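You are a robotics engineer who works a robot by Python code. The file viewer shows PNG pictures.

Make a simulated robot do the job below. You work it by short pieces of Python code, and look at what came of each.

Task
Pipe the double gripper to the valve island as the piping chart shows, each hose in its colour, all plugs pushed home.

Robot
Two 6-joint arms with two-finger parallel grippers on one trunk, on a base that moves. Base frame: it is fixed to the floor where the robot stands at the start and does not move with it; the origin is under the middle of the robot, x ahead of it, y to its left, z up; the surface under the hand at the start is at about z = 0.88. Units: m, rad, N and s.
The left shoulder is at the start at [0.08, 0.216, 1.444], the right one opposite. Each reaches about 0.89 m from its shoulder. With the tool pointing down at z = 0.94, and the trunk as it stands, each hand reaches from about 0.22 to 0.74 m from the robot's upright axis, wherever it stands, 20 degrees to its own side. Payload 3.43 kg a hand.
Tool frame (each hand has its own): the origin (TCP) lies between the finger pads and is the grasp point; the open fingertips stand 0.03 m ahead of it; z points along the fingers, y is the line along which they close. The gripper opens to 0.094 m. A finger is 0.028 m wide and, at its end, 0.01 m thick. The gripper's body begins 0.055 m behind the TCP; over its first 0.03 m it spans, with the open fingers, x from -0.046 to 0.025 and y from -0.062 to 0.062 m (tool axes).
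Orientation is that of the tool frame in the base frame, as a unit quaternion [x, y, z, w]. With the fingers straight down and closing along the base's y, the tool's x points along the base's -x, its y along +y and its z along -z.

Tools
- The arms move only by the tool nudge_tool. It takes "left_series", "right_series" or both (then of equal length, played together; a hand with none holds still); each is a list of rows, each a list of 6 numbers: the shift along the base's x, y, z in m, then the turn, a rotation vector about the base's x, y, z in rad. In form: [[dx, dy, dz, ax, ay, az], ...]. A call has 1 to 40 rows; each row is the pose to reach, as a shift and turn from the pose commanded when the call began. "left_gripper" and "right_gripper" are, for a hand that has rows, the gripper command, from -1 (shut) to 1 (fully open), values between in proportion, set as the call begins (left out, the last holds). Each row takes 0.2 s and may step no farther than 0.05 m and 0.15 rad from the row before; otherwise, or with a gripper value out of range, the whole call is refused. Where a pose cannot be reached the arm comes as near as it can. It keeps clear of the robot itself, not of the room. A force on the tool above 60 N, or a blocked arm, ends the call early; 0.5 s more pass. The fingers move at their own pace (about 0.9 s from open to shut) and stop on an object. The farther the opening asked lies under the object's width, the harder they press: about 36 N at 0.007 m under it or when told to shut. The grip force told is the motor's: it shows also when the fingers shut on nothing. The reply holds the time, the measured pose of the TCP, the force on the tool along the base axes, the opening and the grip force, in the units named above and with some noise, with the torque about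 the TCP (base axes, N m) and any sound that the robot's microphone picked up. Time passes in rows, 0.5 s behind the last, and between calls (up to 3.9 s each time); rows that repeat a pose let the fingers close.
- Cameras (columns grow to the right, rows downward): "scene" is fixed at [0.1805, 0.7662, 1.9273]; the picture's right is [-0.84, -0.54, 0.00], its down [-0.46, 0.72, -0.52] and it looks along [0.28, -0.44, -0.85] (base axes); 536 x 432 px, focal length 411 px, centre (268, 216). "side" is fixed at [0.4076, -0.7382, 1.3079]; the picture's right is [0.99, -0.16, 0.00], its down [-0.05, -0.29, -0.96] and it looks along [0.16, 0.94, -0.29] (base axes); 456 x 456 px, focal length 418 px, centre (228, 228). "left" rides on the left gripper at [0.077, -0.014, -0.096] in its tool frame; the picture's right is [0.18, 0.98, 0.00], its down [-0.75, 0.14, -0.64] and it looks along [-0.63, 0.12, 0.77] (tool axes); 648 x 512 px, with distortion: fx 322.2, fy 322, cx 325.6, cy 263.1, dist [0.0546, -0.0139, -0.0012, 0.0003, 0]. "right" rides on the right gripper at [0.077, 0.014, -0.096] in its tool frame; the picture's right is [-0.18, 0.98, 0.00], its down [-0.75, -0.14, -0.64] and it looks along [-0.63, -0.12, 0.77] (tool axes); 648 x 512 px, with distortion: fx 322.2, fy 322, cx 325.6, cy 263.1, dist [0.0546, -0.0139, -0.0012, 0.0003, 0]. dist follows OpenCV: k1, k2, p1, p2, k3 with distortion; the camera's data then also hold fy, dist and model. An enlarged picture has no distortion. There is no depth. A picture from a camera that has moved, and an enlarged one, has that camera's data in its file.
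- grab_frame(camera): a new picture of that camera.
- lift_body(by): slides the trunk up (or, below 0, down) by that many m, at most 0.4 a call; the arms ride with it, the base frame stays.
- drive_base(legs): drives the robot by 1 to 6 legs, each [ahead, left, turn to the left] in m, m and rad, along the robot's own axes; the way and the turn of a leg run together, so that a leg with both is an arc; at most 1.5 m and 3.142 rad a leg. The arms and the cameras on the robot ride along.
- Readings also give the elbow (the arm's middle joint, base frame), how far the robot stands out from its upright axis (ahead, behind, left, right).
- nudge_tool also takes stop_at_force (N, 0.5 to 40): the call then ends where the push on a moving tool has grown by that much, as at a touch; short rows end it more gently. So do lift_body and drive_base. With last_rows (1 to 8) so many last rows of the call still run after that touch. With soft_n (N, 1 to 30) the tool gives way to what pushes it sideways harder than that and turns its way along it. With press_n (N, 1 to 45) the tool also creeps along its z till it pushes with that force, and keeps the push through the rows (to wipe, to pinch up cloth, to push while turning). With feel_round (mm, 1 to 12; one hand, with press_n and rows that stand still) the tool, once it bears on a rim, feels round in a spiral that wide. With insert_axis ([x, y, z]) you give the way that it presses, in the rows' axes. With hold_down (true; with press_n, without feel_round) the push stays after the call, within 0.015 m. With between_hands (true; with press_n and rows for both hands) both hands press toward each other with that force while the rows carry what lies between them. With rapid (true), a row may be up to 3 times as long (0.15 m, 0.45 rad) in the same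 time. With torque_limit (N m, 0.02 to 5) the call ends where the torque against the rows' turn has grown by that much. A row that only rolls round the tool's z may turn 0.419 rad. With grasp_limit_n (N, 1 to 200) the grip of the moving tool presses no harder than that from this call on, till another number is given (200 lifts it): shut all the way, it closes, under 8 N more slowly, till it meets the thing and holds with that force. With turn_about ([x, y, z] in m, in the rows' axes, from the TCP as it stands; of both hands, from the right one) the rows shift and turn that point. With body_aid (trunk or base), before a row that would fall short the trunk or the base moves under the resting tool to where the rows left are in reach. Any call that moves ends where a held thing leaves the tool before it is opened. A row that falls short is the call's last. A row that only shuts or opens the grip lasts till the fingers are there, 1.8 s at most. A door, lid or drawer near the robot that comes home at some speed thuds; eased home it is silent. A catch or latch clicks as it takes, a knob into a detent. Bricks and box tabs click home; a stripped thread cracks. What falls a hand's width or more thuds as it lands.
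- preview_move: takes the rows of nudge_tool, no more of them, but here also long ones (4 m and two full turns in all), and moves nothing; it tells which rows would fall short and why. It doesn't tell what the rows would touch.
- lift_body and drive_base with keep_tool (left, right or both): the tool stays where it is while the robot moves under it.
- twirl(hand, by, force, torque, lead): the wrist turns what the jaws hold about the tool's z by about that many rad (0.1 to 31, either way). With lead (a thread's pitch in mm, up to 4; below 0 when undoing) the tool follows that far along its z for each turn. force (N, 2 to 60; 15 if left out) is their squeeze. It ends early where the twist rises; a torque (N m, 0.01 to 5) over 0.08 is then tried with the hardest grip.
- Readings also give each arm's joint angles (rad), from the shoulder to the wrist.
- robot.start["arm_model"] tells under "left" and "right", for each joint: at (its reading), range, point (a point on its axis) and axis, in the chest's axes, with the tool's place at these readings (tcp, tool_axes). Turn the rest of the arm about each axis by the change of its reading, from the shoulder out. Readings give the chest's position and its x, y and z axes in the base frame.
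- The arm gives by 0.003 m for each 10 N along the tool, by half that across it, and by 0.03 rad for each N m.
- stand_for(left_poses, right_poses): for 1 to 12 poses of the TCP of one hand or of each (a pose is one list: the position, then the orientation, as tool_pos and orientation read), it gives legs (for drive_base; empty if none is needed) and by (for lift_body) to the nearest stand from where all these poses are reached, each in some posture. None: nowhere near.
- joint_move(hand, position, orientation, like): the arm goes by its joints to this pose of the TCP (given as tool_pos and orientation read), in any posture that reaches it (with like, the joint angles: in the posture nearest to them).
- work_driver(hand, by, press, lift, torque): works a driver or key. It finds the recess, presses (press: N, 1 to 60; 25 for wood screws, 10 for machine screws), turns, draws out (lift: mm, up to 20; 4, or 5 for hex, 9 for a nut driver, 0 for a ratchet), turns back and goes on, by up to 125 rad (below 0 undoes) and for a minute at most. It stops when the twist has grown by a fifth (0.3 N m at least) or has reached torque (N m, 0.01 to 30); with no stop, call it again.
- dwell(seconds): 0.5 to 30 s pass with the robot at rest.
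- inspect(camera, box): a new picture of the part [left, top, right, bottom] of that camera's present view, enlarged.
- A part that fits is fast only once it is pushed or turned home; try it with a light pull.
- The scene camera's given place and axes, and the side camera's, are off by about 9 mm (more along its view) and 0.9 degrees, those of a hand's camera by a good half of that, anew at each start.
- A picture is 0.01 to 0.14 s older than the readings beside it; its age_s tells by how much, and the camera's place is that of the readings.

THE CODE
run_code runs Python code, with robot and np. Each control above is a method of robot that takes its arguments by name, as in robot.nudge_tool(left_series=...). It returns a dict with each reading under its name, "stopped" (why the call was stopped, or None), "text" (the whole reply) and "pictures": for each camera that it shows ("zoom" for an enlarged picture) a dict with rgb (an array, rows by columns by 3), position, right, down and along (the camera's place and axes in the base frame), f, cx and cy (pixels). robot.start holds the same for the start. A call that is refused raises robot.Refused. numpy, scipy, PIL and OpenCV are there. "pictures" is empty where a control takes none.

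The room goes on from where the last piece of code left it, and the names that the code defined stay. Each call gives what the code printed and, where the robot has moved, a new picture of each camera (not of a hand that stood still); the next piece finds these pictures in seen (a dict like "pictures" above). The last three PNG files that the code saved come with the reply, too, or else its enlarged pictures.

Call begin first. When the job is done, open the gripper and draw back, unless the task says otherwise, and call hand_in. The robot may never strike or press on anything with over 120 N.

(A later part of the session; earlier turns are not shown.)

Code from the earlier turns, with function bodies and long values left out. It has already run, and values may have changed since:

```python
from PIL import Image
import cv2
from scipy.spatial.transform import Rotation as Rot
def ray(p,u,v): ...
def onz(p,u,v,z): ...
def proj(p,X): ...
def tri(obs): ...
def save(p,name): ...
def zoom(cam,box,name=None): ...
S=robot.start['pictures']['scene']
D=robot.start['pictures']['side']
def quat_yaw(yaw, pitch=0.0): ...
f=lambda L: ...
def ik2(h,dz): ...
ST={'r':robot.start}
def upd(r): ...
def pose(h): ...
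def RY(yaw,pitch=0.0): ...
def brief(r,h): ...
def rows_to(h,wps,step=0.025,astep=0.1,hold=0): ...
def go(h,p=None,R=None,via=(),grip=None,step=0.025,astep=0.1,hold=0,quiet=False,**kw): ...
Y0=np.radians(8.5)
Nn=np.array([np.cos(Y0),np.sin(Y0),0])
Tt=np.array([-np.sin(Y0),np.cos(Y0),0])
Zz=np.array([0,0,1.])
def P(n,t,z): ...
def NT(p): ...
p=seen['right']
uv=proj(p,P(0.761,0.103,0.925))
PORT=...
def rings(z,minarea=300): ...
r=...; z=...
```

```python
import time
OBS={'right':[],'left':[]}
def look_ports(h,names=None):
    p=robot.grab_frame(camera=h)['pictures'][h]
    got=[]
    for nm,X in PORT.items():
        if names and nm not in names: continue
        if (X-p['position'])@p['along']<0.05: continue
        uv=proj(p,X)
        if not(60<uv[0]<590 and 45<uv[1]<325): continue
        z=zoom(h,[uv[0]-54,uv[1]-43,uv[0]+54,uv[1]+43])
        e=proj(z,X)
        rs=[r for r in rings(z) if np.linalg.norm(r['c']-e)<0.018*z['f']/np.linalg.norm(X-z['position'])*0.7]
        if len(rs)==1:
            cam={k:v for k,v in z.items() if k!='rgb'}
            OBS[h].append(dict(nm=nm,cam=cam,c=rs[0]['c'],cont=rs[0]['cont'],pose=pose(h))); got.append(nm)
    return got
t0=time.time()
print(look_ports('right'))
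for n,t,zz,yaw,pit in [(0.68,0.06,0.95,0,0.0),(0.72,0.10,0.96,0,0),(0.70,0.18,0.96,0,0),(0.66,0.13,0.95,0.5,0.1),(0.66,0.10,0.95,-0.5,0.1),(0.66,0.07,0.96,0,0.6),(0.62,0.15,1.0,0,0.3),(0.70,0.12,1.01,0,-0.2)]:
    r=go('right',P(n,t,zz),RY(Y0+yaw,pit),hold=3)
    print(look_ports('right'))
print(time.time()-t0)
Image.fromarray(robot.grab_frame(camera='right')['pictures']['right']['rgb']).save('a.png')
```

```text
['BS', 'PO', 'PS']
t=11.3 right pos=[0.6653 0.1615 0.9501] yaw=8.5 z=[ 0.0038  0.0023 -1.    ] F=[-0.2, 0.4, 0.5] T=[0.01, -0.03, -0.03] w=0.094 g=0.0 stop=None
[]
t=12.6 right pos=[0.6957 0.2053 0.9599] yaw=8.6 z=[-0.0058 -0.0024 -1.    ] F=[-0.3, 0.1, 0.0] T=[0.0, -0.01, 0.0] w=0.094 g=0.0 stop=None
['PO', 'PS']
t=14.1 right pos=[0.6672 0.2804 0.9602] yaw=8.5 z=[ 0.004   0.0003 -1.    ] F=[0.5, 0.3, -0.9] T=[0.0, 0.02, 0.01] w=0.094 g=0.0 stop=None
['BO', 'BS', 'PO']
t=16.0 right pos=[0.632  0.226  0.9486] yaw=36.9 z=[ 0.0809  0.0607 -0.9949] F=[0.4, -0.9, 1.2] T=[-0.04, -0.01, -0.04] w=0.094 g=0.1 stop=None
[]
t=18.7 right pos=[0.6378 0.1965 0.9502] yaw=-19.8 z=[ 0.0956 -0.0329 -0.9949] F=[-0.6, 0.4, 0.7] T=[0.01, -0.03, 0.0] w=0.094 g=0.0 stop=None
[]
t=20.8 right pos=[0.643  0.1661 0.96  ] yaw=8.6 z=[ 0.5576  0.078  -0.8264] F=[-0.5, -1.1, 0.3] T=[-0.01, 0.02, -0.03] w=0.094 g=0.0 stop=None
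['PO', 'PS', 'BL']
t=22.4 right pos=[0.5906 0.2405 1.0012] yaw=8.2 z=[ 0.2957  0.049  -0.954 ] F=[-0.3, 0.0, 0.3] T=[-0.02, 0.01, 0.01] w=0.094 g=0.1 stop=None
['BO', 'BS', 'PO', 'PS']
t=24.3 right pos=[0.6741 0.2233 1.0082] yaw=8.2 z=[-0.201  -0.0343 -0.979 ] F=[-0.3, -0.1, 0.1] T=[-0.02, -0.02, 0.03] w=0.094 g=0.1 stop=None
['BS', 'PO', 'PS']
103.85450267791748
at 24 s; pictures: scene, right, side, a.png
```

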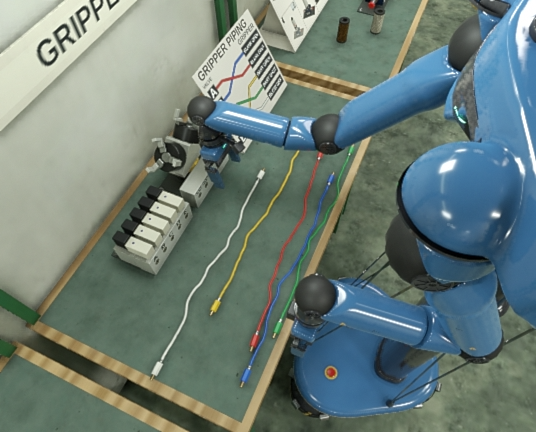

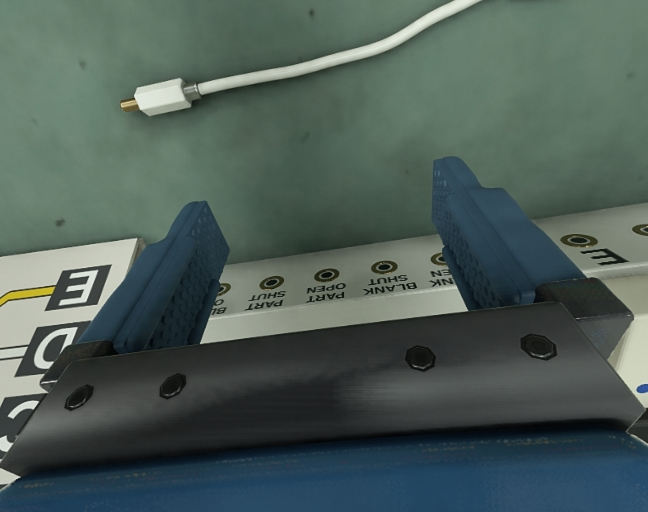

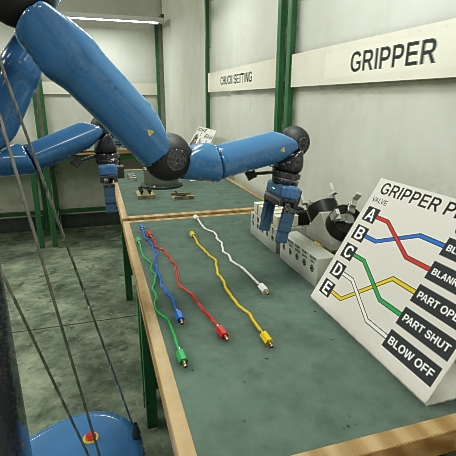

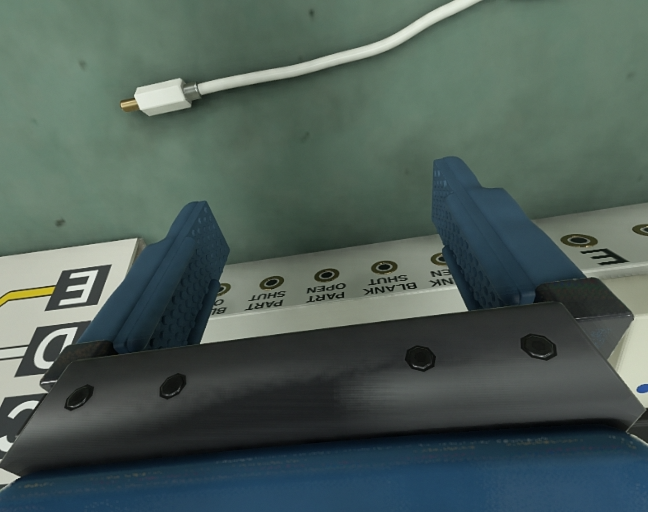

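```python
for n,t,zz,yaw,pit in [(0.68,0.08,0.97,0.55,0.3),(0.68,0.15,0.97,-0.55,0.3)]:
    r=go('right',P(n,t,zz),RY(Y0+yaw,pit),hold=3)
    print(look_ports('right'))
from scipy.optimize import least_squares
def camfix(cam,x):
    M=np.array([cam['right'],cam['down'],cam['along']]).T
    M=Rot.from_matrix(M).as_matrix()
    M2=M@Rot.from_rotvec(x[3:6]).as_matrix()
    c=dict(cam); c['position']=np.array(cam['position'])+M@x[:3]; c['right'],c['down'],c['along']=M2.T
    return c
def bundle(h,verbose=True):
    obs=OBS[h]; names=sorted({o['nm'] for o in obs})
    def res(x):
        out=[]
        for o in obs:
            c=camfix(o['cam'],x[:6]); X=x[6+3*names.index(o['nm']):][:3]
            out+=list((proj(c,X)-o['c'])/c['f']*((X-c['position'])@c['along'])*1000)
        out+=list(x[:3]/0.005*0.2)+list(x[3:6]/0.009*0.2)
        return np.array(out)
    x0=np.concatenate([np.zeros(6)]+[PORT[n] for n in names])
    s=least_squares(res,x0,x_scale=0.001)
    cov=np.linalg.inv(s.jac.T@s.jac)*0.2**2
    if verbose:
        print('cam',s.x[:6],'sd',np.sqrt(np.diag(cov))[:6]); print('rms mm',s.fun[:-6].std(),np.abs(s.fun[:-6]).max())
        for i,n in enumerate(names): print(n,s.x[6+3*i:9+3*i],NT(s.x[6+3*i:9+3*i]),np.sqrt(np.diag(cov))[6+3*i:9+3*i])
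    return s.x[:6],{n:s.x[6+3*i:9+3*i] for i,n in enumerate(names)}
CAL={}
CAL['right'],pr=bundle('right')
save(robot.grab_frame(camera='right')['pictures']['right'],'a.png')
```

```text
t=26.6 right pos=[0.6611 0.1787 0.9715] yaw=40.4 z=[ 0.2294  0.1896 -0.9547] F=[-0.2, 0.0, 0.7] T=[-0.01, 0.0, 0.03] w=0.094 g=0.0 stop=None
['BO', 'BS', 'PO', 'PS']
t=29.7 right pos=[0.6502 0.2489 0.9694] yaw=-23.1 z=[ 0.2728 -0.1163 -0.955 ] F=[0.3, -0.4, -1.1] T=[0.02, 0.0, 0.0] w=0.094 g=0.2 stop=None
['BS', 'PO', 'PS', 'BL']
cam [ 0.003   0.0026  0.0043 -0.005  -0.0001 -0.0037] sd [0.0004 0.0004 0.0004 0.0014 0.0013 0.0017]
rms mm 0.429496637948664 1.1601201810296982
BL [0.7477 0.142  0.9243] [0.7605 0.0299 0.9243] [0.0005 0.0003 0.0004]
BO [0.7252 0.2998 0.9226] [0.7616 0.1894 0.9226] [0.0003 0.0003 0.0005]
BS [0.7306 0.26   0.9231] [0.7611 0.1492 0.9231] [0.0002 0.0003 0.0004]
PO [0.736  0.2208 0.9236] [0.7605 0.1096 0.9236] [0.0002 0.0003 0.0004]
PS [0.7418 0.1814 0.9237] [0.7605 0.0698 0.9237] [0.0002 0.0003 0.0004]
at 30 s; pictures: scene, right, side, a.png
```

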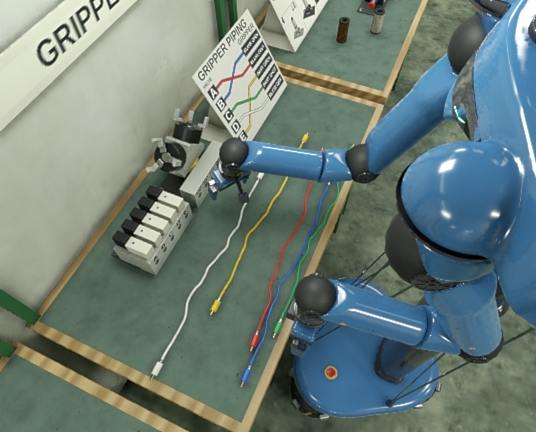

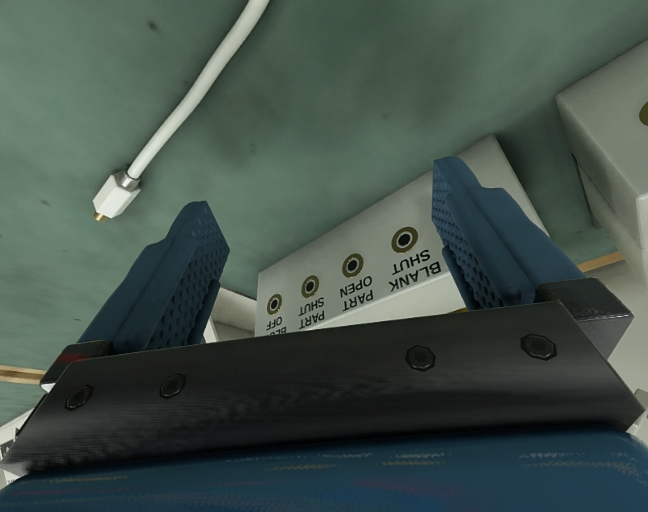

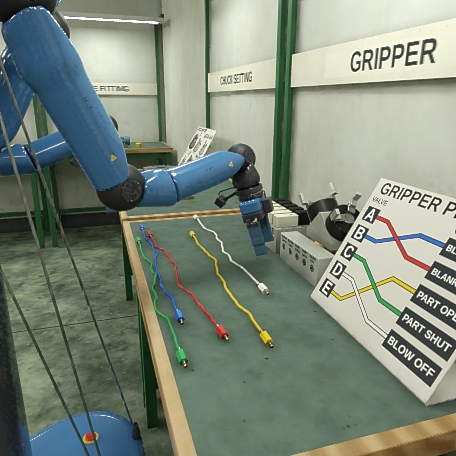

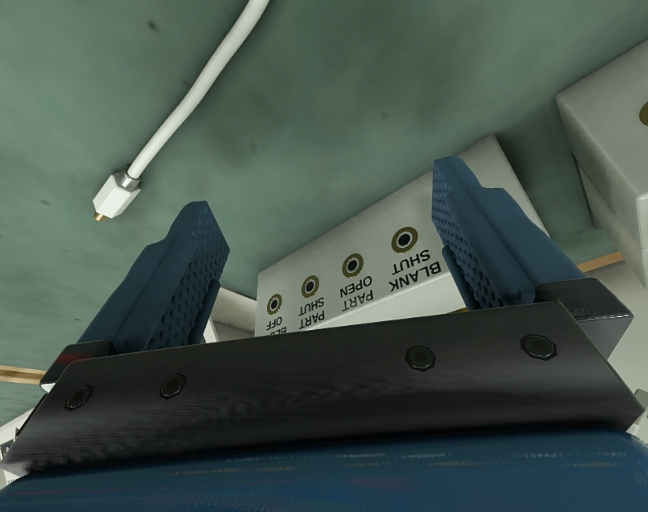

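```python
PORT.update(pr)
for i,n in enumerate('EDCBA'): PORT[n]=P(.761,.265+.04*i,.9235)
r=go('right',P(0.62,0.02,0.99),RY(Y0-1.2,0),via=[(P(0.63,0.10,0.99),RY(Y0-0.55,0.1))])
r=go('left',P(0.60,0.36,1.0),RY(Y0,0.3))
for n,t,zz,yaw,pit in [(0.68,0.345,0.96,0,0.35),(0.72,0.39,0.96,0,0),(0.71,0.30,0.96,0,0),(0.68,0.32,0.97,0.55,0.3),(0.68,0.38,0.97,-0.55,0.3),(0.66,0.39,0.96,0,0.6),(0.62,0.31,1.0,0,0.3),(0.70,0.35,1.02,0,-0.2)]:
    r=go('left',P(n,t,zz),RY(Y0+yaw,pit),hold=3)
    print(look_ports('left','ABCDE'))
CAL['left'],pl=bundle('left')
save(robot.grab_frame(camera='left')['pictures']['left'],'a.png')
```

```text
t=32.3 right pos=[0.6112 0.1107 0.9907] yaw=-60.4 z=[ 0.0068  0.0076 -0.9999] F=[-1.0, -0.1, 0.6] T=[0.01, 0.0, -0.03] w=0.094 g=0.1 stop=None
t=35.4 left pos=[0.5405 0.4444 0.9981] yaw=8.3 z=[ 0.2901  0.047  -0.9558] F=[-0.2, 0.4, -0.3] T=[-0.01, -0.02, 0.0] w=0.0938 g=0.2 stop=None
t=36.9 left pos=[0.6219 0.4418 0.961 ] yaw=8.6 z=[ 0.3384  0.0449 -0.9399] F=[0.1, -1.0, 0.2] T=[-0.02, -0.01, -0.01] w=0.0938 g=0.0 stop=None
['B', 'C', 'D']
t=38.5 left pos=[0.6555 0.4919 0.9597] yaw=8.3 z=[ 0.002   0.0001 -1.    ] F=[-0.2, -0.7, -0.1] T=[0.01, -0.03, 0.02] w=0.0938 g=0.0 stop=None
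['A', 'B', 'C', 'E']
t=40.1 left pos=[0.6568 0.4015 0.959 ] yaw=8.7 z=[ 0.  0. -1.] F=[0.7, 0.0, 0.0] T=[-0.01, 0.01, 0.0] w=0.0938 g=0.1 stop=None
['C', 'D', 'E']
t=42.1 left pos=[0.6257 0.4169 0.971 ] yaw=40.2 z=[ 0.2247  0.1919 -0.9554] F=[0.9, -1.0, -0.3] T=[0.02, -0.01, 0.01] w=0.0938 g=0.0 stop=None
['A', 'B', 'C']
t=45.2 left pos=[0.6153 0.4764 0.9723] yaw=-23.2 z=[ 0.2689 -0.1158 -0.9562] F=[0.5, -0.4, -0.3] T=[0.03, 0.03, 0.04] w=0.0938 g=0.1 stop=None
['B', 'C', 'D', 'E']
t=47.3 left pos=[0.5948 0.4839 0.9581] yaw=8.3 z=[ 0.5606  0.0872 -0.8235] F=[0.1, -0.2, 0.1] T=[-0.02, -0.02, 0.03] w=0.0938 g=0.0 stop=None
['A', 'B', 'C']
t=48.8 left pos=[0.5663 0.3972 0.9993] yaw=8.8 z=[ 0.2921  0.0443 -0.9554] F=[-0.8, -0.2, -0.4] T=[0.03, -0.02, -0.02] w=0.0938 g=0.0 stop=None
['B', 'C', 'D', 'E']
t=50.6 left pos=[0.6418 0.4524 1.0211] yaw=8.3 z=[-0.195  -0.0361 -0.9801] F=[-0.1, -0.8, -0.1] T=[0.02, -0.06, -0.03] w=0.0938 g=0.1 stop=None
['A', 'B', 'C', 'D']
cam [ 0.0026  0.001  -0.0088 -0.0084 -0.006  -0.0088] sd [0.0004 0.0004 0.0004 0.0012 0.0012 0.0015]
rms mm 0.3508265581022104 0.7015490987251357
A [0.6911 0.5363 0.9245] [0.7627 0.4282 0.9245] [0.0003 0.0003 0.0003]
B [0.697  0.4966 0.9249] [0.7627 0.3881 0.9249] [0.0002 0.0003 0.0003]
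C [0.7029 0.4566 0.925 ] [0.7627 0.3477 0.925 ] [0.0002 0.0003 0.0003]
D [0.7085 0.4167 0.9256] [0.7623 0.3074 0.9256] [0.0003 0.0003 0.0004]
E [0.7146 0.3766 0.9258] [0.7625 0.2668 0.9258] [0.0003 0.0003 0.0004]
at 51 s; pictures: scene, right, left, side, a.png
```

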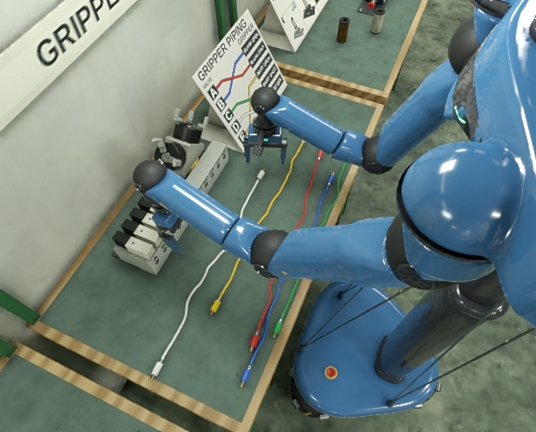

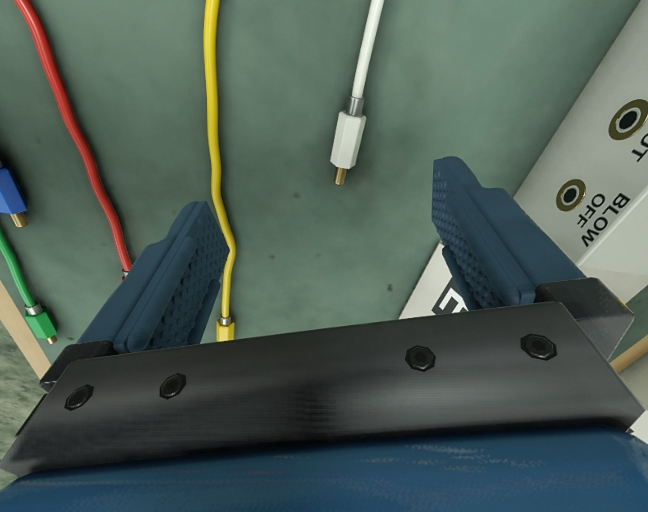

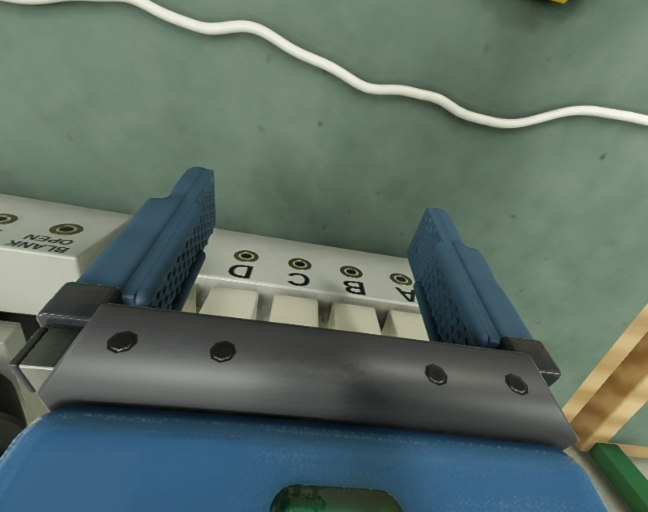

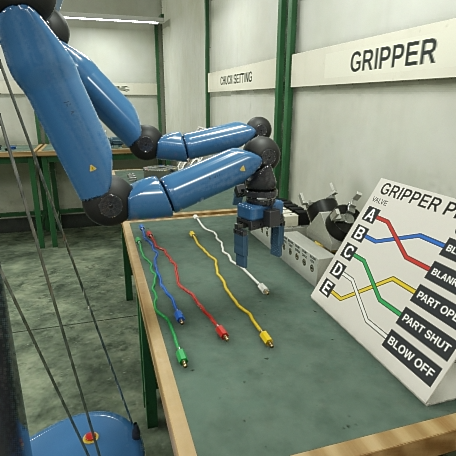

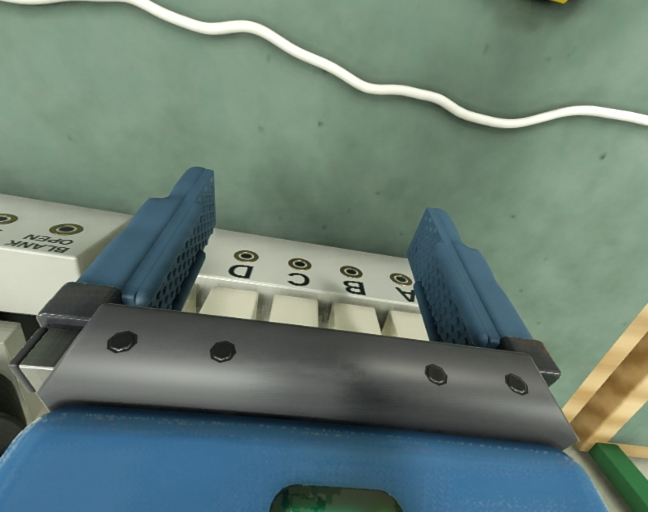

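```python
PORT.update(pl)
def cz(h,X,half=0.035,name=None):
    p=camfix(robot.grab_frame(camera=h)['pictures'][h],CAL[h])
    uv=proj(p,X); w=max(54,half*p['f']/((X-p['position'])@p['along']))
    z=camfix(zoom(h,[max(0,uv[0]-w),max(0,uv[1]-w*.79),min(648,uv[0]+w),min(512,uv[1]+w*.79)]),CAL[h])
    if name: save(z,name)
    return z
r=go('left',P(0.60,0.50,1.01),RY(Y0+0.6,0))
p=camfix(seen['right'],CAL['right'])
Xw=onz(p,348,140,0.889); print(Xw,NT(Xw),onz(p,340,182,.889),onz(p,357,98,.889))
za=cz('right',Xw,name='a.png')
r=go('right',P(0.66,0.03,0.95),RY(Y0,0),hold=3)
zb=cz('right',Xw,name='b.png')
r=go('right',Xw+[0,-0.0,0.06],RY(-1.35,0),hold=3)
zc=cz('right',Xw,name='c.png')
```

```text
t=52.2 left pos=[0.6048 0.4912 1.0139] yaw=19.3 z=[-0.1278 -0.0338 -0.9912] F=[0.0, 0.3, -0.3] T=[-0.03, -0.01, 0.0] w=0.0938 g=0.0 stop=None
[0.6272 0.1189 0.889 ] [0.6379 0.0249 0.889 ] [0.6323 0.0921 0.889 ] [0.6235 0.1415 0.889 ]
t=55.5 right pos=[0.6459 0.1276 0.9486] yaw=8.8 z=[ 0.0005 -0.006  -1.    ] F=[0.2, 0.8, -0.4] T=[0.0, 0.03, 0.0] w=0.094 g=0.2 stop=None
t=59.4 right pos=[0.6293 0.1183 0.9494] yaw=-77.5 z=[-0.0013 -0.0016 -1.    ] F=[0.8, 0.1, 0.2] T=[0.02, 0.01, -0.02] w=0.094 g=0.1 stop=None
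at 59 s; pictures: scene, right, left, side, a.png, b.png, c.png
```

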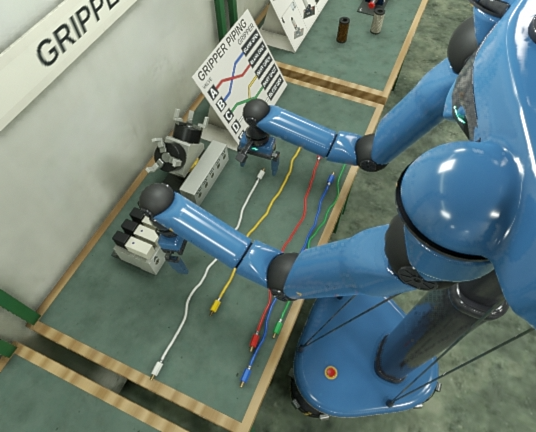

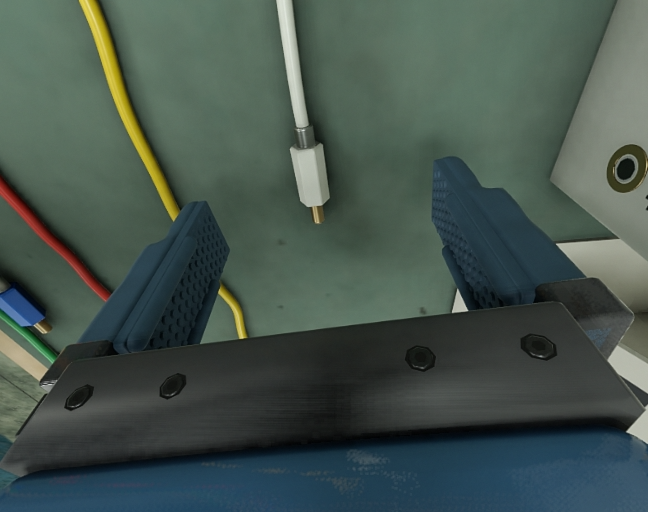

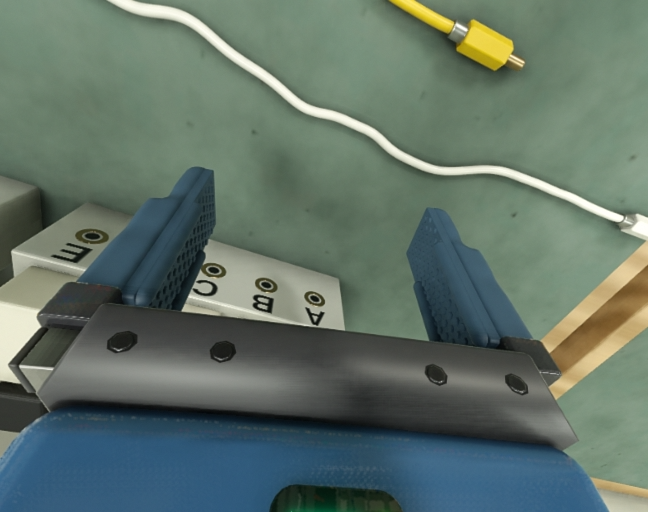

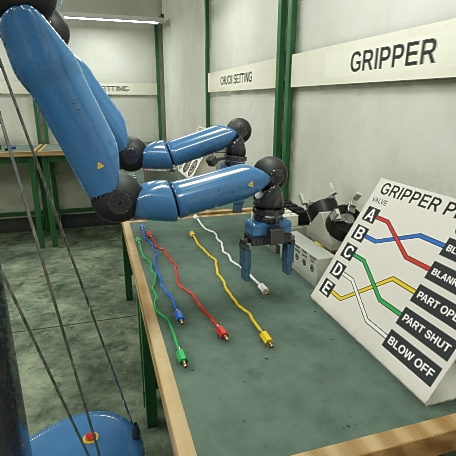

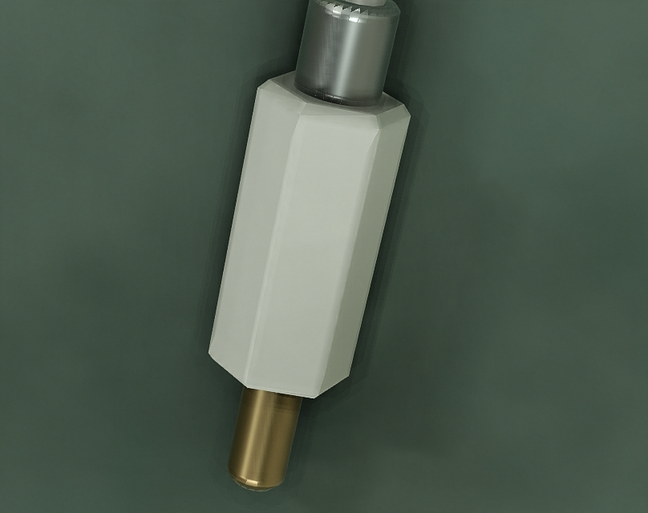

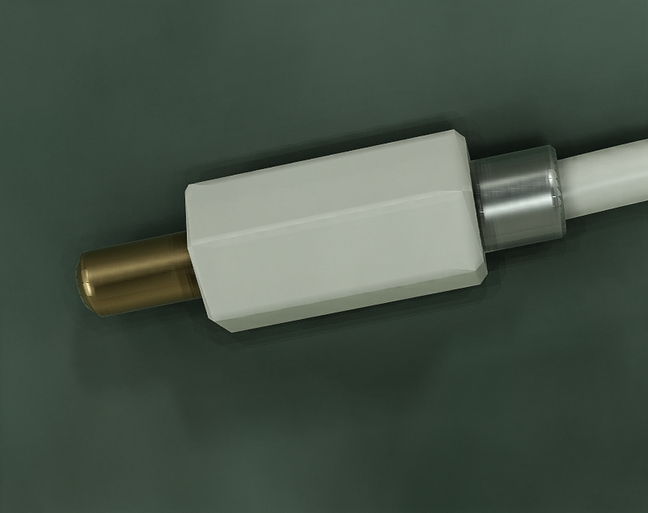

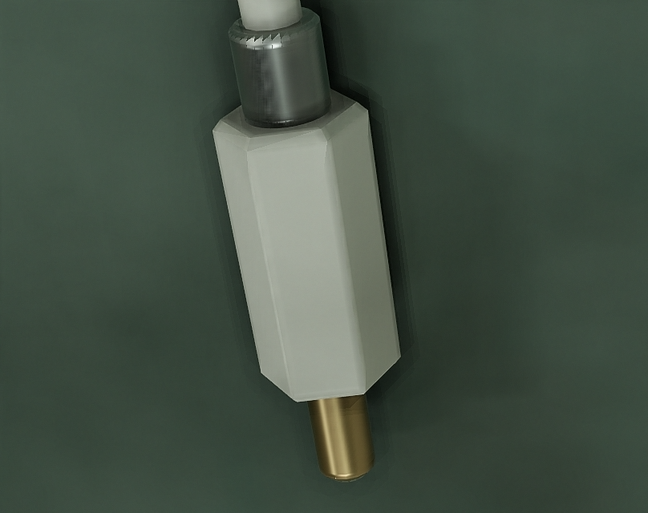

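```python
pts=[]
for a,b,c in [((248,388),(192,244),(297,401)),((314,398),(212,320),(364,395)),((300,113),(462,191),(248,149)),((379,126),(480,268),(329,140))]:
    X,e=tri([(za,*a),(zb,*b),(zc,*c)]); pts.append(X); print(X,np.array(e)*1000)
print(np.linalg.norm(pts[0]-pts[1]),np.linalg.norm(pts[0]-pts[2]),np.linalg.norm(pts[1]-pts[3]))
for zz in (0.887,0.889,0.891):
    a=[onz(zb,*uv,zz) for uv in [(82,286),(195,266),(476,206),(560,193)]]
    print(zz,a[0],[np.linalg.norm(a[i]-a[0]) for i in range(4)], np.linalg.norm(onz(zb,130,241,zz)-onz(zb,143,310,zz)), np.linalg.norm(onz(zc,213,130,zz)-onz(zc,368,110,zz)))
_go=go
def go(h,*a,**k):
    r=_go(h,*a,**k)
    for l in r['text'].split('\n'):
        key=l.split(':')[0]
        if not (key in('t','trunk travel left (down, up)','robot x, y, heading','stands out','chest position','chest axes') or key.startswith(('left_','right_')) or 'joints allow' in key): print('   !',l)
    return r
```

```text
[0.6236 0.1054 0.8961] [0.5557 0.708  0.7554]
[0.631  0.1068 0.8968] [0.709  0.4421 0.7166]
[0.6189 0.1333 0.8959] [0.6979 0.3756 0.7421]
[0.6266 0.1349 0.8964] [0.6575 0.58   0.9895]
0.007488735530015731 0.028325239962348255 0.02845723499854475
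0.887 [0.6305 0.0917 0.887 ] [np.float64(0.0), np.float64(0.012920891884980556), np.float64(0.04418963034353832), np.float64(0.053141742158445394)] 0.007550863179807493 0.01609814138681111
0.889 [0.6298 0.0922 0.889 ] [np.float64(0.0), np.float64(0.012756143186721502), np.float64(0.04362618749915464), np.float64(0.052464154812172495)] 0.007454585392586592 0.01589144019126434
0.891 [0.6291 0.0927 0.891 ] [np.float64(0.0), np.float64(0.012591394488462417), np.float64(0.04306274465477097), np.float64(0.05178656746589958)] 0.007358307605365802 0.015684738995717692
at 59 s; pictures: none, as the robot has not moved
```

```python
from scipy import ndimage as ndi
from scipy.spatial import ConvexHull
DIM=dict(R=0.0080,L=0.030,r=0.0036,l=0.0135,rf=0.0051,lf=0.009)
def projN(c,X):
    Q=(X-c['position']); Q=np.stack([Q@c['right'],Q@c['down'],Q@c['along']],1)
    return np.stack([c['cx']+c['f']*Q[:,0]/Q[:,2],c['cy']+c['f']*Q[:,1]/Q[:,2]],1)
def plug_parts(S,R,D=None):
    # S: centre of the front shoulder; R: x = nose direction
    D=D or DIM; M=R.as_matrix()
    def ring(x,r,n): 
        a=np.arange(n)*2*np.pi/n; return np.stack([np.full(n,x),r*np.cos(a),r*np.sin(a)],1)
    nip=np.vstack([ring(0,D['r'],24),ring(D['l']-0.001,D['r'],24),ring(D['l'],D['r']-0.001,24)])
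    body=np.vstack([ring(0,D['R']-.0008,6),ring(-.001,D['R'],6),ring(-D['L']+.001,D['R'],6),ring(-D['L'],D['R']-.0008,6)])
    fer=np.vstack([ring(-D['L'],D['rf'],24),ring(-D['L']-D['lf'],D['rf'],24)])
    return [S+p@M.T for p in (nip,body,fer)]
def sil_samples(c,S,R,D=None,parts=(0,1)):
    uv=[projN(c,p) for p in plug_parts(S,R,D)]; H=[ConvexHull(u) for u in uv]; out=[]
    for k in parts:
        v=H[k].vertices
        for i,j in zip(v,np.roll(v,-1)):
            n=max(1,int(np.linalg.norm(uv[k][i]-uv[k][j])/6))
            for s in (np.arange(n)+.5)/n:
                q=uv[k][i]*(1-s)+uv[k][j]*s
                if all((H[m].equations@[*q,1]).max()>6 for m in range(3) if m!=k) and 3<q[0]<c['rgb'].shape[1]-4 and 3<q[1]<c['rgb'].shape[0]-4: out.append((k,i,j,s))
    return out
def sil_pts(c,S,R,sm,D=None):
    uv=[projN(c,p) for p in plug_parts(S,R,D)]
    return np.array([uv[k][i]*(1-s)+uv[k][j]*s for k,i,j,s in sm])
def table_mask(c,th=0.035):
    im=cv2.GaussianBlur(c['rgb'].astype(np.float32),(0,0),1.2)+6
    ch=im/im.sum(2,keepdims=True); med=np.median(ch.reshape(-1,3),0)
    br=im.sum(2)/np.median(im.sum(2))
    m=(np.linalg.norm(ch-med,axis=2)>th)|(br>1.6)
    return ndi.binary_fill_holes(ndi.binary_opening(m,iterations=2))
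def sdf(m): return ndi.distance_transform_edt(~m)-ndi.distance_transform_edt(m)+np.where(m,.5,-.5)
def overlay(c,S,R,name=None,D=None,mask=None):
    im=c['rgb'].copy()
    if mask is not None: im[mask^ndi.binary_erosion(mask)]=(0,255,255)
    for p in plug_parts(S,R,D):
        u=projN(c,p); cv2.polylines(im,[np.round(u[ConvexHull(u).vertices]).astype(np.int32)],True,(255,0,255),1)
    if name: save(im,name)
    return im
def PR(yaw,pitch=0,roll=0): return Rot.from_euler('ZYX',[yaw,pitch,roll])
def fit_table(cs,S0,yaw0,z=0.889,free=()):
    Fs=[sdf(table_mask(c)) for c in cs]
    keys=[k for k in free if k in DIM]
    x=np.array([S0[0],S0[1],z,yaw0,0.0]+[DIM[k] for k in keys])
    def un(x): return x[:3],PR(x[3],0,x[4]),{**DIM,**dict(zip(keys,x[5:]))}
    for fs in (20,8,3,2):
        sms=[sil_samples(c,*un(x)) for c in cs]
        def res(x):
            S,R,D=un(x); o=[]
            for c,F,sm in zip(cs,Fs,sms):
                q=sil_pts(c,S,R,sm,D); o+=list(ndi.map_coordinates(F,[q[:,1],q[:,0]],order=1,mode='nearest'))
            return np.array(o)
        idx=[0,1,3]+([2] if 'z' in free else [])+([4] if fs<5 else [])+list(range(5,len(x)))
        def r2(y): xx=x.copy(); xx[idx]=y; return res(xx)
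        s=least_squares(r2,x[idx],x_scale=np.array([.001,.001,.001,.05,.1]+[.001]*len(keys))[idx],loss='cauchy',f_scale=fs,diff_step=None)
        x[idx]=s.x
    return x,np.median(np.abs(s.fun))
ims=[]
for c in (za,zb,zc):
    x,e=fit_table([c],[0.627,0.105],-1.4); print(x,np.degrees(x[3]),e)
x,e=fit_table([za,zb,zc],[0.627,0.105],-1.4,free=('z','R','L','r','l')); print(x,e)
for c,n in zip((za,zb,zc),'abc'): overlay(c,x[:3],PR(x[3],0,x[4]),n+'.png',{**DIM,**dict(zip('RLrl',x[5:]))},table_mask(c))
```

```text
[ 0.6268  0.1052  0.889  -1.4053 -0.0859] -80.51836826002264 0.40198982117358184
[ 0.6276  0.1058  0.889  -1.4039 -0.0207] -80.43731226193428 0.41987395113454795
[ 0.6278  0.105   0.889  -1.4044  0.086 ] -80.46352650392538 0.5439460708504267
[ 0.6276  0.1057  0.8887 -1.4036  0.0327  0.0079  0.0284  0.0034  0.0137] 0.8587742398661362
at 59 s; pictures: a.png, b.png, c.png
```

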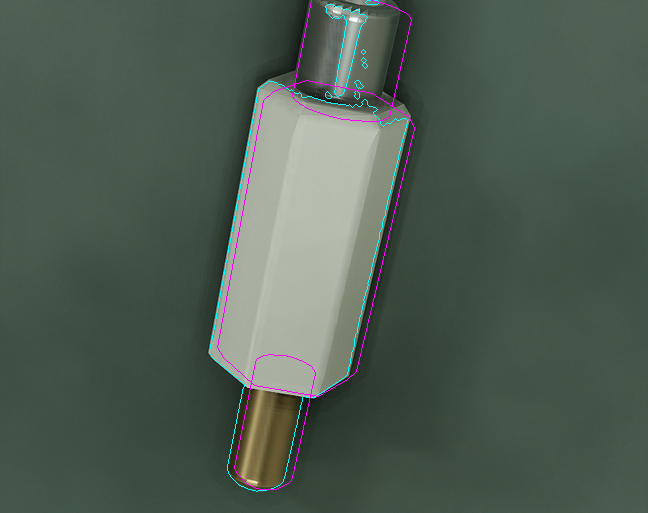

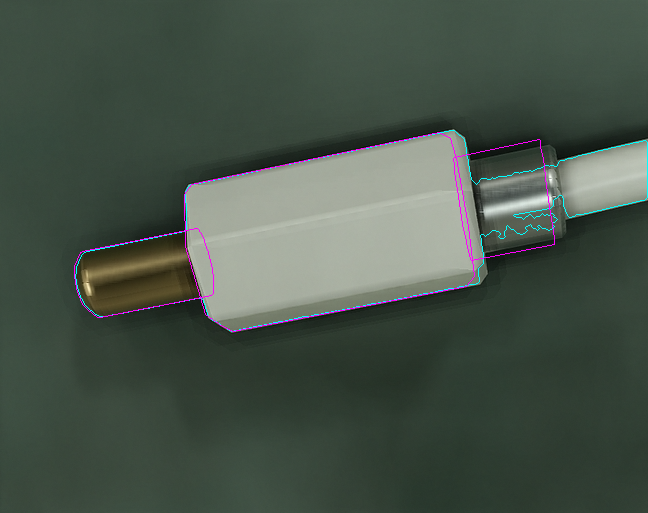

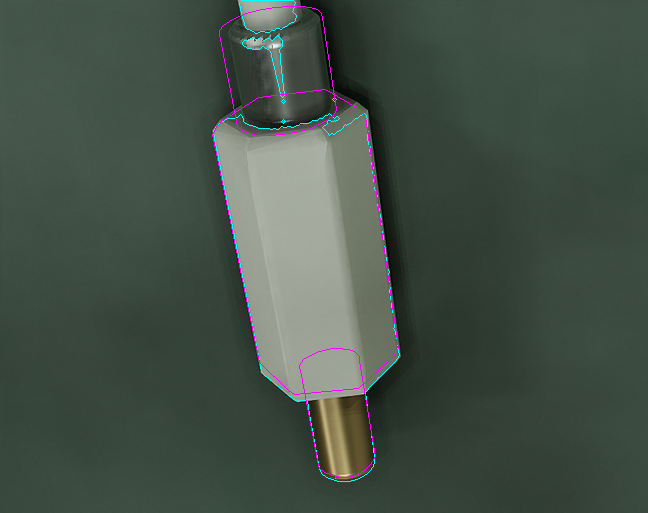

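```python
DIM.update(R=0.0079,L=0.030,r=0.0034,l=0.0138)
def gcmd(w): return 2*w/0.094-1
def settle(h,p,R,tol=0.0004,atol=0.004,n=3,**k):
    for i in range(n):
        q,Q=pose(h)
        if np.linalg.norm(q-p)<tol and (R*Q.inv()).magnitude()<atol: break
        go(h,p,R,hold=1,quiet=True,**k)
    brief(ST['r'],h)
x,e=fit_table([zc],[0.627,0.105],-1.4)
Sw=x[:3].copy(); yw=x[3]; d=np.array([np.cos(yw),np.sin(yw),0])
G=Sw-0.019*d
r=go('right',[*G[:2],0.935],RY(yw),grip=gcmd(0.034),hold=4)
r=go('right',[*G[:2],0.919],RY(yw),step=0.008,hold=1)
settle('right',np.array([*G[:2],0.919]),RY(yw))
r=go('right',[*G[:2],0.907],RY(yw),step=0.001,stop_at_force=3)
print(r['text'])
cz('right',Sw-0.01*d,name='a.png')
zoom('side',[235,252,295,312],'b.png');
```

```text
t=60.5 right pos=[0.6259 0.1249 0.9352] yaw=-80.5 z=[ 0.0041  0.0018 -1.    ] F=[0.3, 0.1, -0.3] T=[0.01, 0.0, -0.01] w=0.0333 g=0.1 stop=None
t=61.7 right pos=[0.6246 0.1233 0.9185] yaw=-80.5 z=[-0.0013 -0.0015 -1.    ] F=[0.4, -0.3, 0.3] T=[-0.01, 0.0, 0.03] w=0.0333 g=0.1 stop=None
t=63.3 right pos=[0.6271 0.122  0.9193] yaw=-80.5 z=[ 0.  0. -1.] F=[-0.2, -0.2, 0.4] T=[0.0, 0.01, 0.02] w=0.0333 g=0.1 stop=None
t=66.5 right pos=[0.6235 0.1242 0.9097] yaw=-80.5 z=[ 0.  0. -1.] F=[-1.0, 0.3, 1.5] T=[0.01, 0.03, 0.0] w=0.0333 g=0.2 stop=stopped in row 13 (right hand): the force on the tool changed by as much as was asked; the commanded pose now lies on the row's line, as far along as the tool got
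   ! stopped in row 13 (right hand): the force on the tool changed by as much as was asked; the commanded pose now lies on the row's line, as far along as the tool got
t: 66.5
left_tool_pos: [0.6043, 0.4912, 1.0139]
left_orientation: [-0.167, 0.984, -0.007, -0.066]
left_wrist_force: [-0.2, -0.2, 0.4]
left_ft_torque: [-0.03, 0.03, 0.02]
left_width: 0.0938
left_grasp_force: 0.2
left_joint angles: [-0.075, 0.443, 0.0, 1.435, 0.026, -2.011, 0.272]
left_elbow: [0.3171, 0.476, 1.159]
right_tool_pos: [0.6235, 0.1242, 0.9097]
right_orientation: [0.646, 0.763, 0.0, 0.0]
right_wrist_force: [-1.0, 0.3, 1.5]
right_ft_torque: [0.01, 0.03, 0.0]
right_width: 0.0333
right_grasp_force: 0.2
right_joint angles: [-0.059, 0.234, 0.0, 1.422, -0.002, -1.66, 1.611]
right_elbow: [0.3115, 0.0615, 1.1241]
right joints allow a turn about the tool's z of: [1.396, -4.538]
trunk travel left (down, up): [-0.8, 0.04]
robot x, y, heading: [0.0845, 0.2358, 0.147]
stands out: [0.627, 0.399, 0.366, 0.363]
chest position: [0.084, 0.2354, 1.4677]
chest axes: [[0.9891, 0.1471, 0.0], [-0.1471, 0.9891, -0.0001], [0.0, 0.0001, 1.0]]
stopped in row 13 (right hand): the force on the tool changed by as much as was asked; the commanded pose now lies on the row's line, as far along as the tool got
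at 67 s; pictures: scene, right, side, a.png, b.png
```

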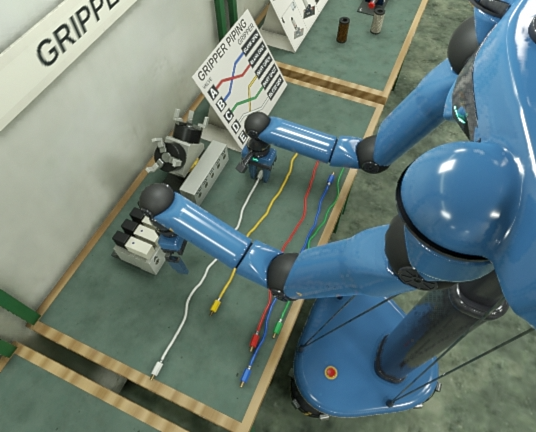

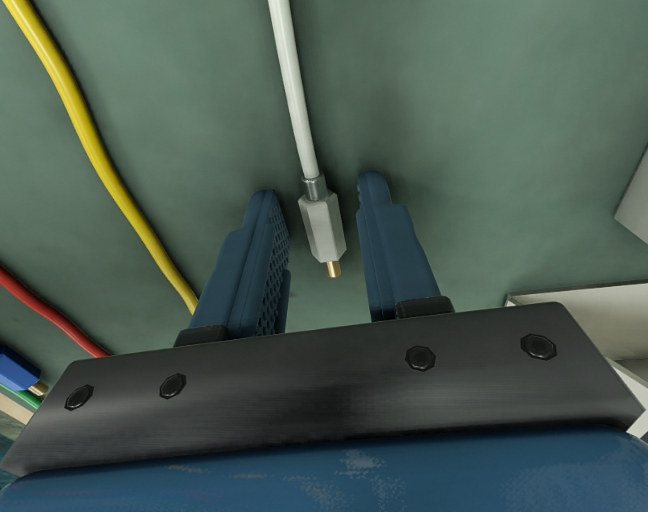

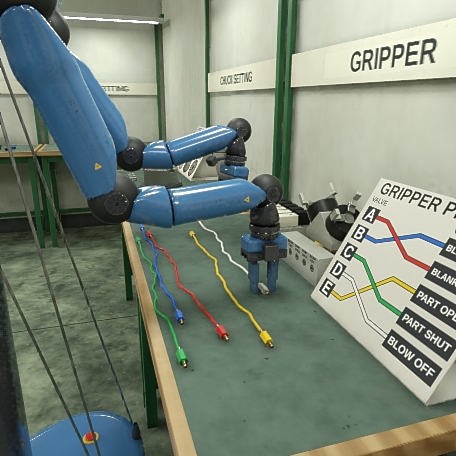

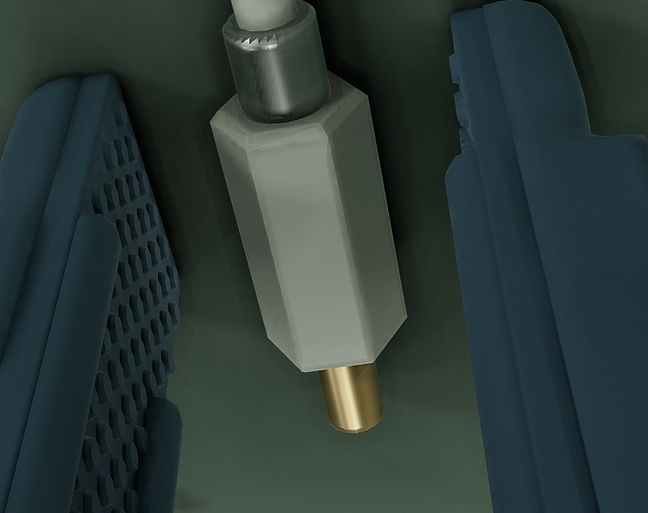

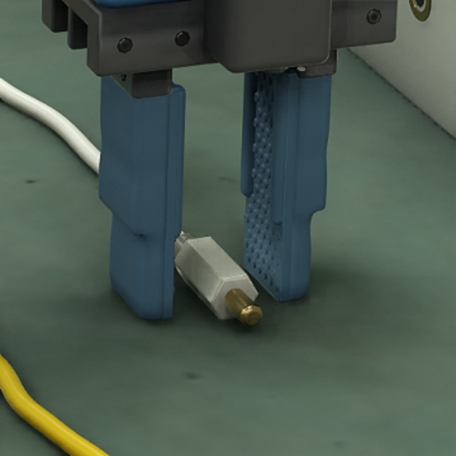

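```python
def rel(h,d=(0,0,0),a=(0,0,0),n=1,hold=0,grip=None,quiet=False,**kw):
    rows=[[float(v)*(i+1)/n for v in (*d,*a)] for i in range(n)]; rows+=[rows[-1]]*hold
    k={h+'_series':rows}
    if grip is not None: k[h+'_gripper']=float(grip)
    r=upd(robot.nudge_tool(**k,**kw))
    if not quiet or r['stopped']: brief(r,h)
    for l in r['text'].split('\n'):
        key=l.split(':')[0]
        if l!=r['stopped'] and not (key in('t','trunk travel left (down, up)','robot x, y, heading','stands out','chest position','chest axes') or key.startswith(('left_','right_')) or 'joints allow' in key): print('   !',l)
    return r
print(G)
rel('right',(0.0005,0,0.0015),hold=1)
rel('right',grip=-1,hold=4)
pg=pose('right')
cz('right',Sw-0.01*d,name='a.png')
rel('right',(0,0,0.036),n=4,hold=2)
cz('right',Sw-0.01*d+[0,0,0.036],name='b.png')
zoom('side',[235,242,295,302],'c.png');
```

```text
[0.6247 0.1237 0.889 ]
t=67.3 right pos=[0.6245 0.124  0.9105] yaw=-80.5 z=[-0.0013 -0.0015 -1.    ] F=[0.1, 0.3, -0.1] T=[-0.04, -0.02, -0.01] w=0.0333 g=0.0 stop=None
t=68.9 right pos=[0.6247 0.124  0.9103] yaw=-80.5 z=[-0.0013 -0.0015 -1.    ] F=[0.6, -0.6, -0.6] T=[0.02, 0.03, -0.04] w=0.0145 g=35.7 stop=None
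t=70.2 right pos=[0.6233 0.1248 0.9467] yaw=-80.5 z=[-0.0013 -0.0015 -1.    ] F=[0.7, 0.1, -0.3] T=[0.04, -0.05, -0.01] w=0.0145 g=36.3 stop=None
at 70 s; pictures: scene, right, side, a.png, b.png, c.png
```

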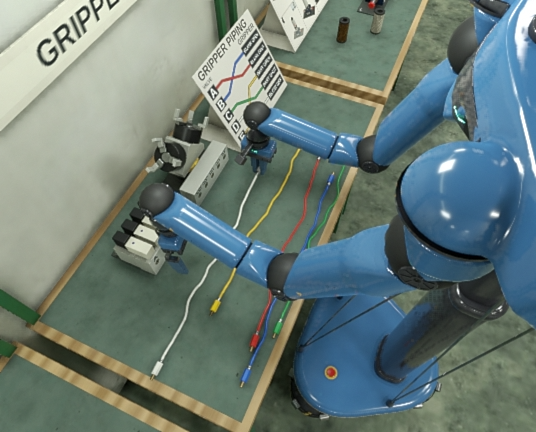

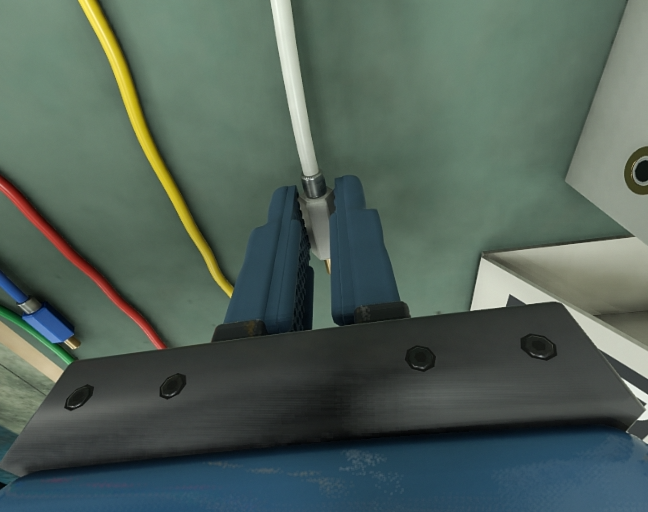

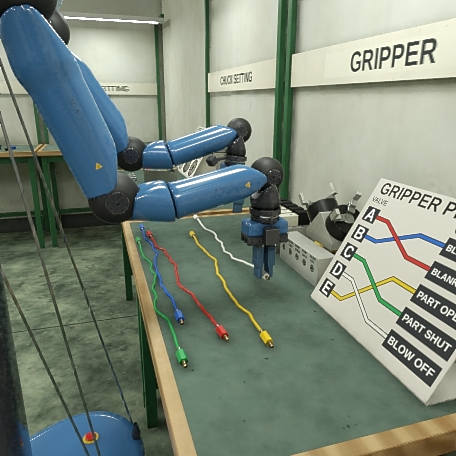

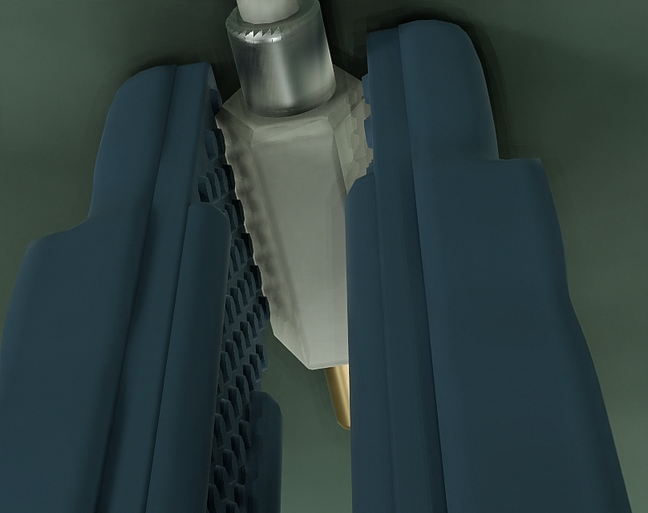

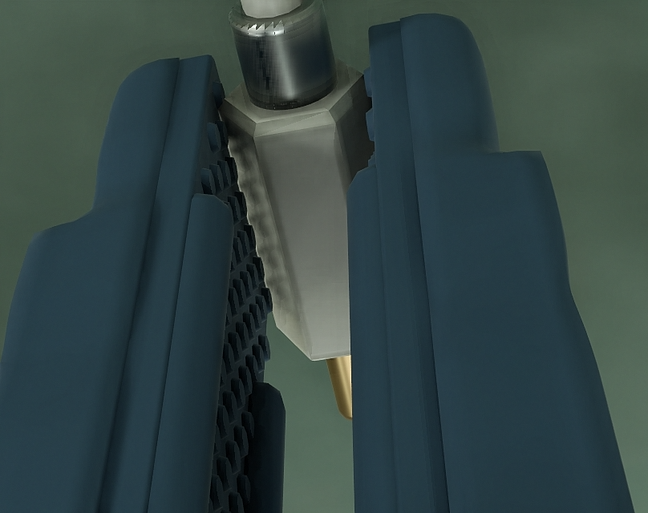

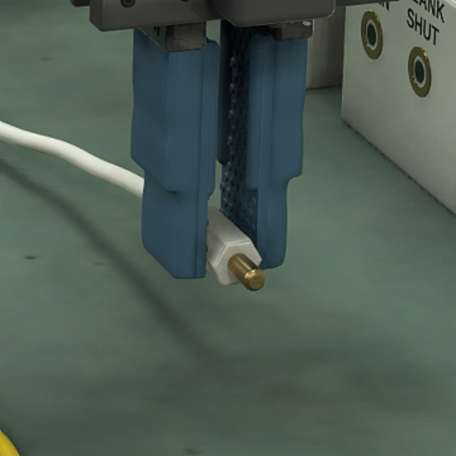

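```python
MOUNT={}
for h in ('right','left'):
    Rs=[];ps=[]
    for o in OBS[h]:
        p,R=o['pose']; c=o['cam']; Rs.append((R.inv()*Rot.from_matrix(np.array([c['right'],c['down'],c['along']]).T)).as_quat()); ps.append(R.inv().apply(c['position']-p))
    MOUNT[h]=(np.mean(ps,0),Rot.from_quat(Rs).mean()); print(h,MOUNT[h][0],np.std(ps,0),MOUNT[h][1].as_matrix().T.round(4).tolist(),np.std([(Rot.from_quat(q)*MOUNT[h][1].inv()).as_rotvec() for q in Rs],0))
HELD={}
HELD['right']=pg[1].inv().apply(Sw-pg[0]); print(HELD['right'])
HELD['right'][1]=0
def tcp_for(h,nm,gap,R=None):
    # gap: distance from nipple tip to the port face
    R=R or RY(Y0)
    return PORT[nm]-Nn*(gap+DIM['l'])-R.apply(HELD[h])
def tip(h):
    p,R=pose(h); return p+R.apply(HELD[h]+[-DIM['l'],0,0])
T=tcp_for('right','BL',0.012)
r=go('right',tcp_for('right','BL',0.035),RY(Y0),via=[(pose('right')[0]+[0.02,0.01,0.005],RY(-0.7))],step=0.01,astep=0.08)
r=go('right',T,RY(Y0),step=0.008,hold=2)
print('tip-port',NT(tip('right')-PORT['BL'])*1000)
def view_port(h,nm,name='a.png'):
    c=cz(h,PORT[nm]-Nn*0.015,half=0.03)
    p,R=pose(h)
    im=overlay(c,p+R.apply(HELD[h]),R*Rot.from_euler('z',np.pi))
    a=np.linspace(0,2*np.pi,60)
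    for rr in (0.0095,0.0044):
        u=projN(c,PORT[nm]+rr*(np.outer(np.cos(a),Tt)+np.outer(np.sin(a),Zz))); cv2.polylines(im,[np.round(u).astype(np.int32)],True,(0,255,255),1)
    save(im,name); return c
view_port('right','BL')
uv=proj(D,PORT['BL']); zs=zoom('side',[uv[0]-45,uv[1]-38,uv[0]+31,uv[1]+38],'b.png')
uv=proj(S,PORT['BL']); zs=zoom('scene',[uv[0]-35,uv[1]-36,uv[0]+55,uv[1]+36],'c.png')
```

```text
right [ 0.0765  0.0141 -0.0965] [0.0008 0.0008 0.0005] [[-0.1841, 0.9829, -0.0002], [-0.754, -0.1413, -0.6415], [-0.6306, -0.118, 0.7671]] [0.0012 0.0012 0.0015]
left [ 0.076  -0.014  -0.0967] [0.0006 0.0009 0.0009] [[0.1844, 0.9828, -0.0007], [-0.7532, 0.1409, -0.6425], [-0.6314, 0.119, 0.7663]] [0.0014 0.0015 0.001 ]
[-0.0192 -0.      0.0213]
t=74.8 right pos=[0.6818 0.1325 0.9469] yaw=8.6 z=[-0.004  -0.0003 -1.    ] F=[0.5, 0.3, 0.0] T=[0.03, 0.01, -0.02] w=0.0145 g=36.3 stop=None
t=75.9 right pos=[0.7027 0.1348 0.9456] yaw=8.6 z=[ 0.0017  0.0041 -1.    ] F=[0.5, 0.1, 0.4] T=[-0.02, -0.02, 0.0] w=0.0145 g=35.9 stop=None
tip-port [-12.4798  -0.3139   0.0142]
at 76 s; pictures: scene, right, side, a.png, b.png, c.png
```

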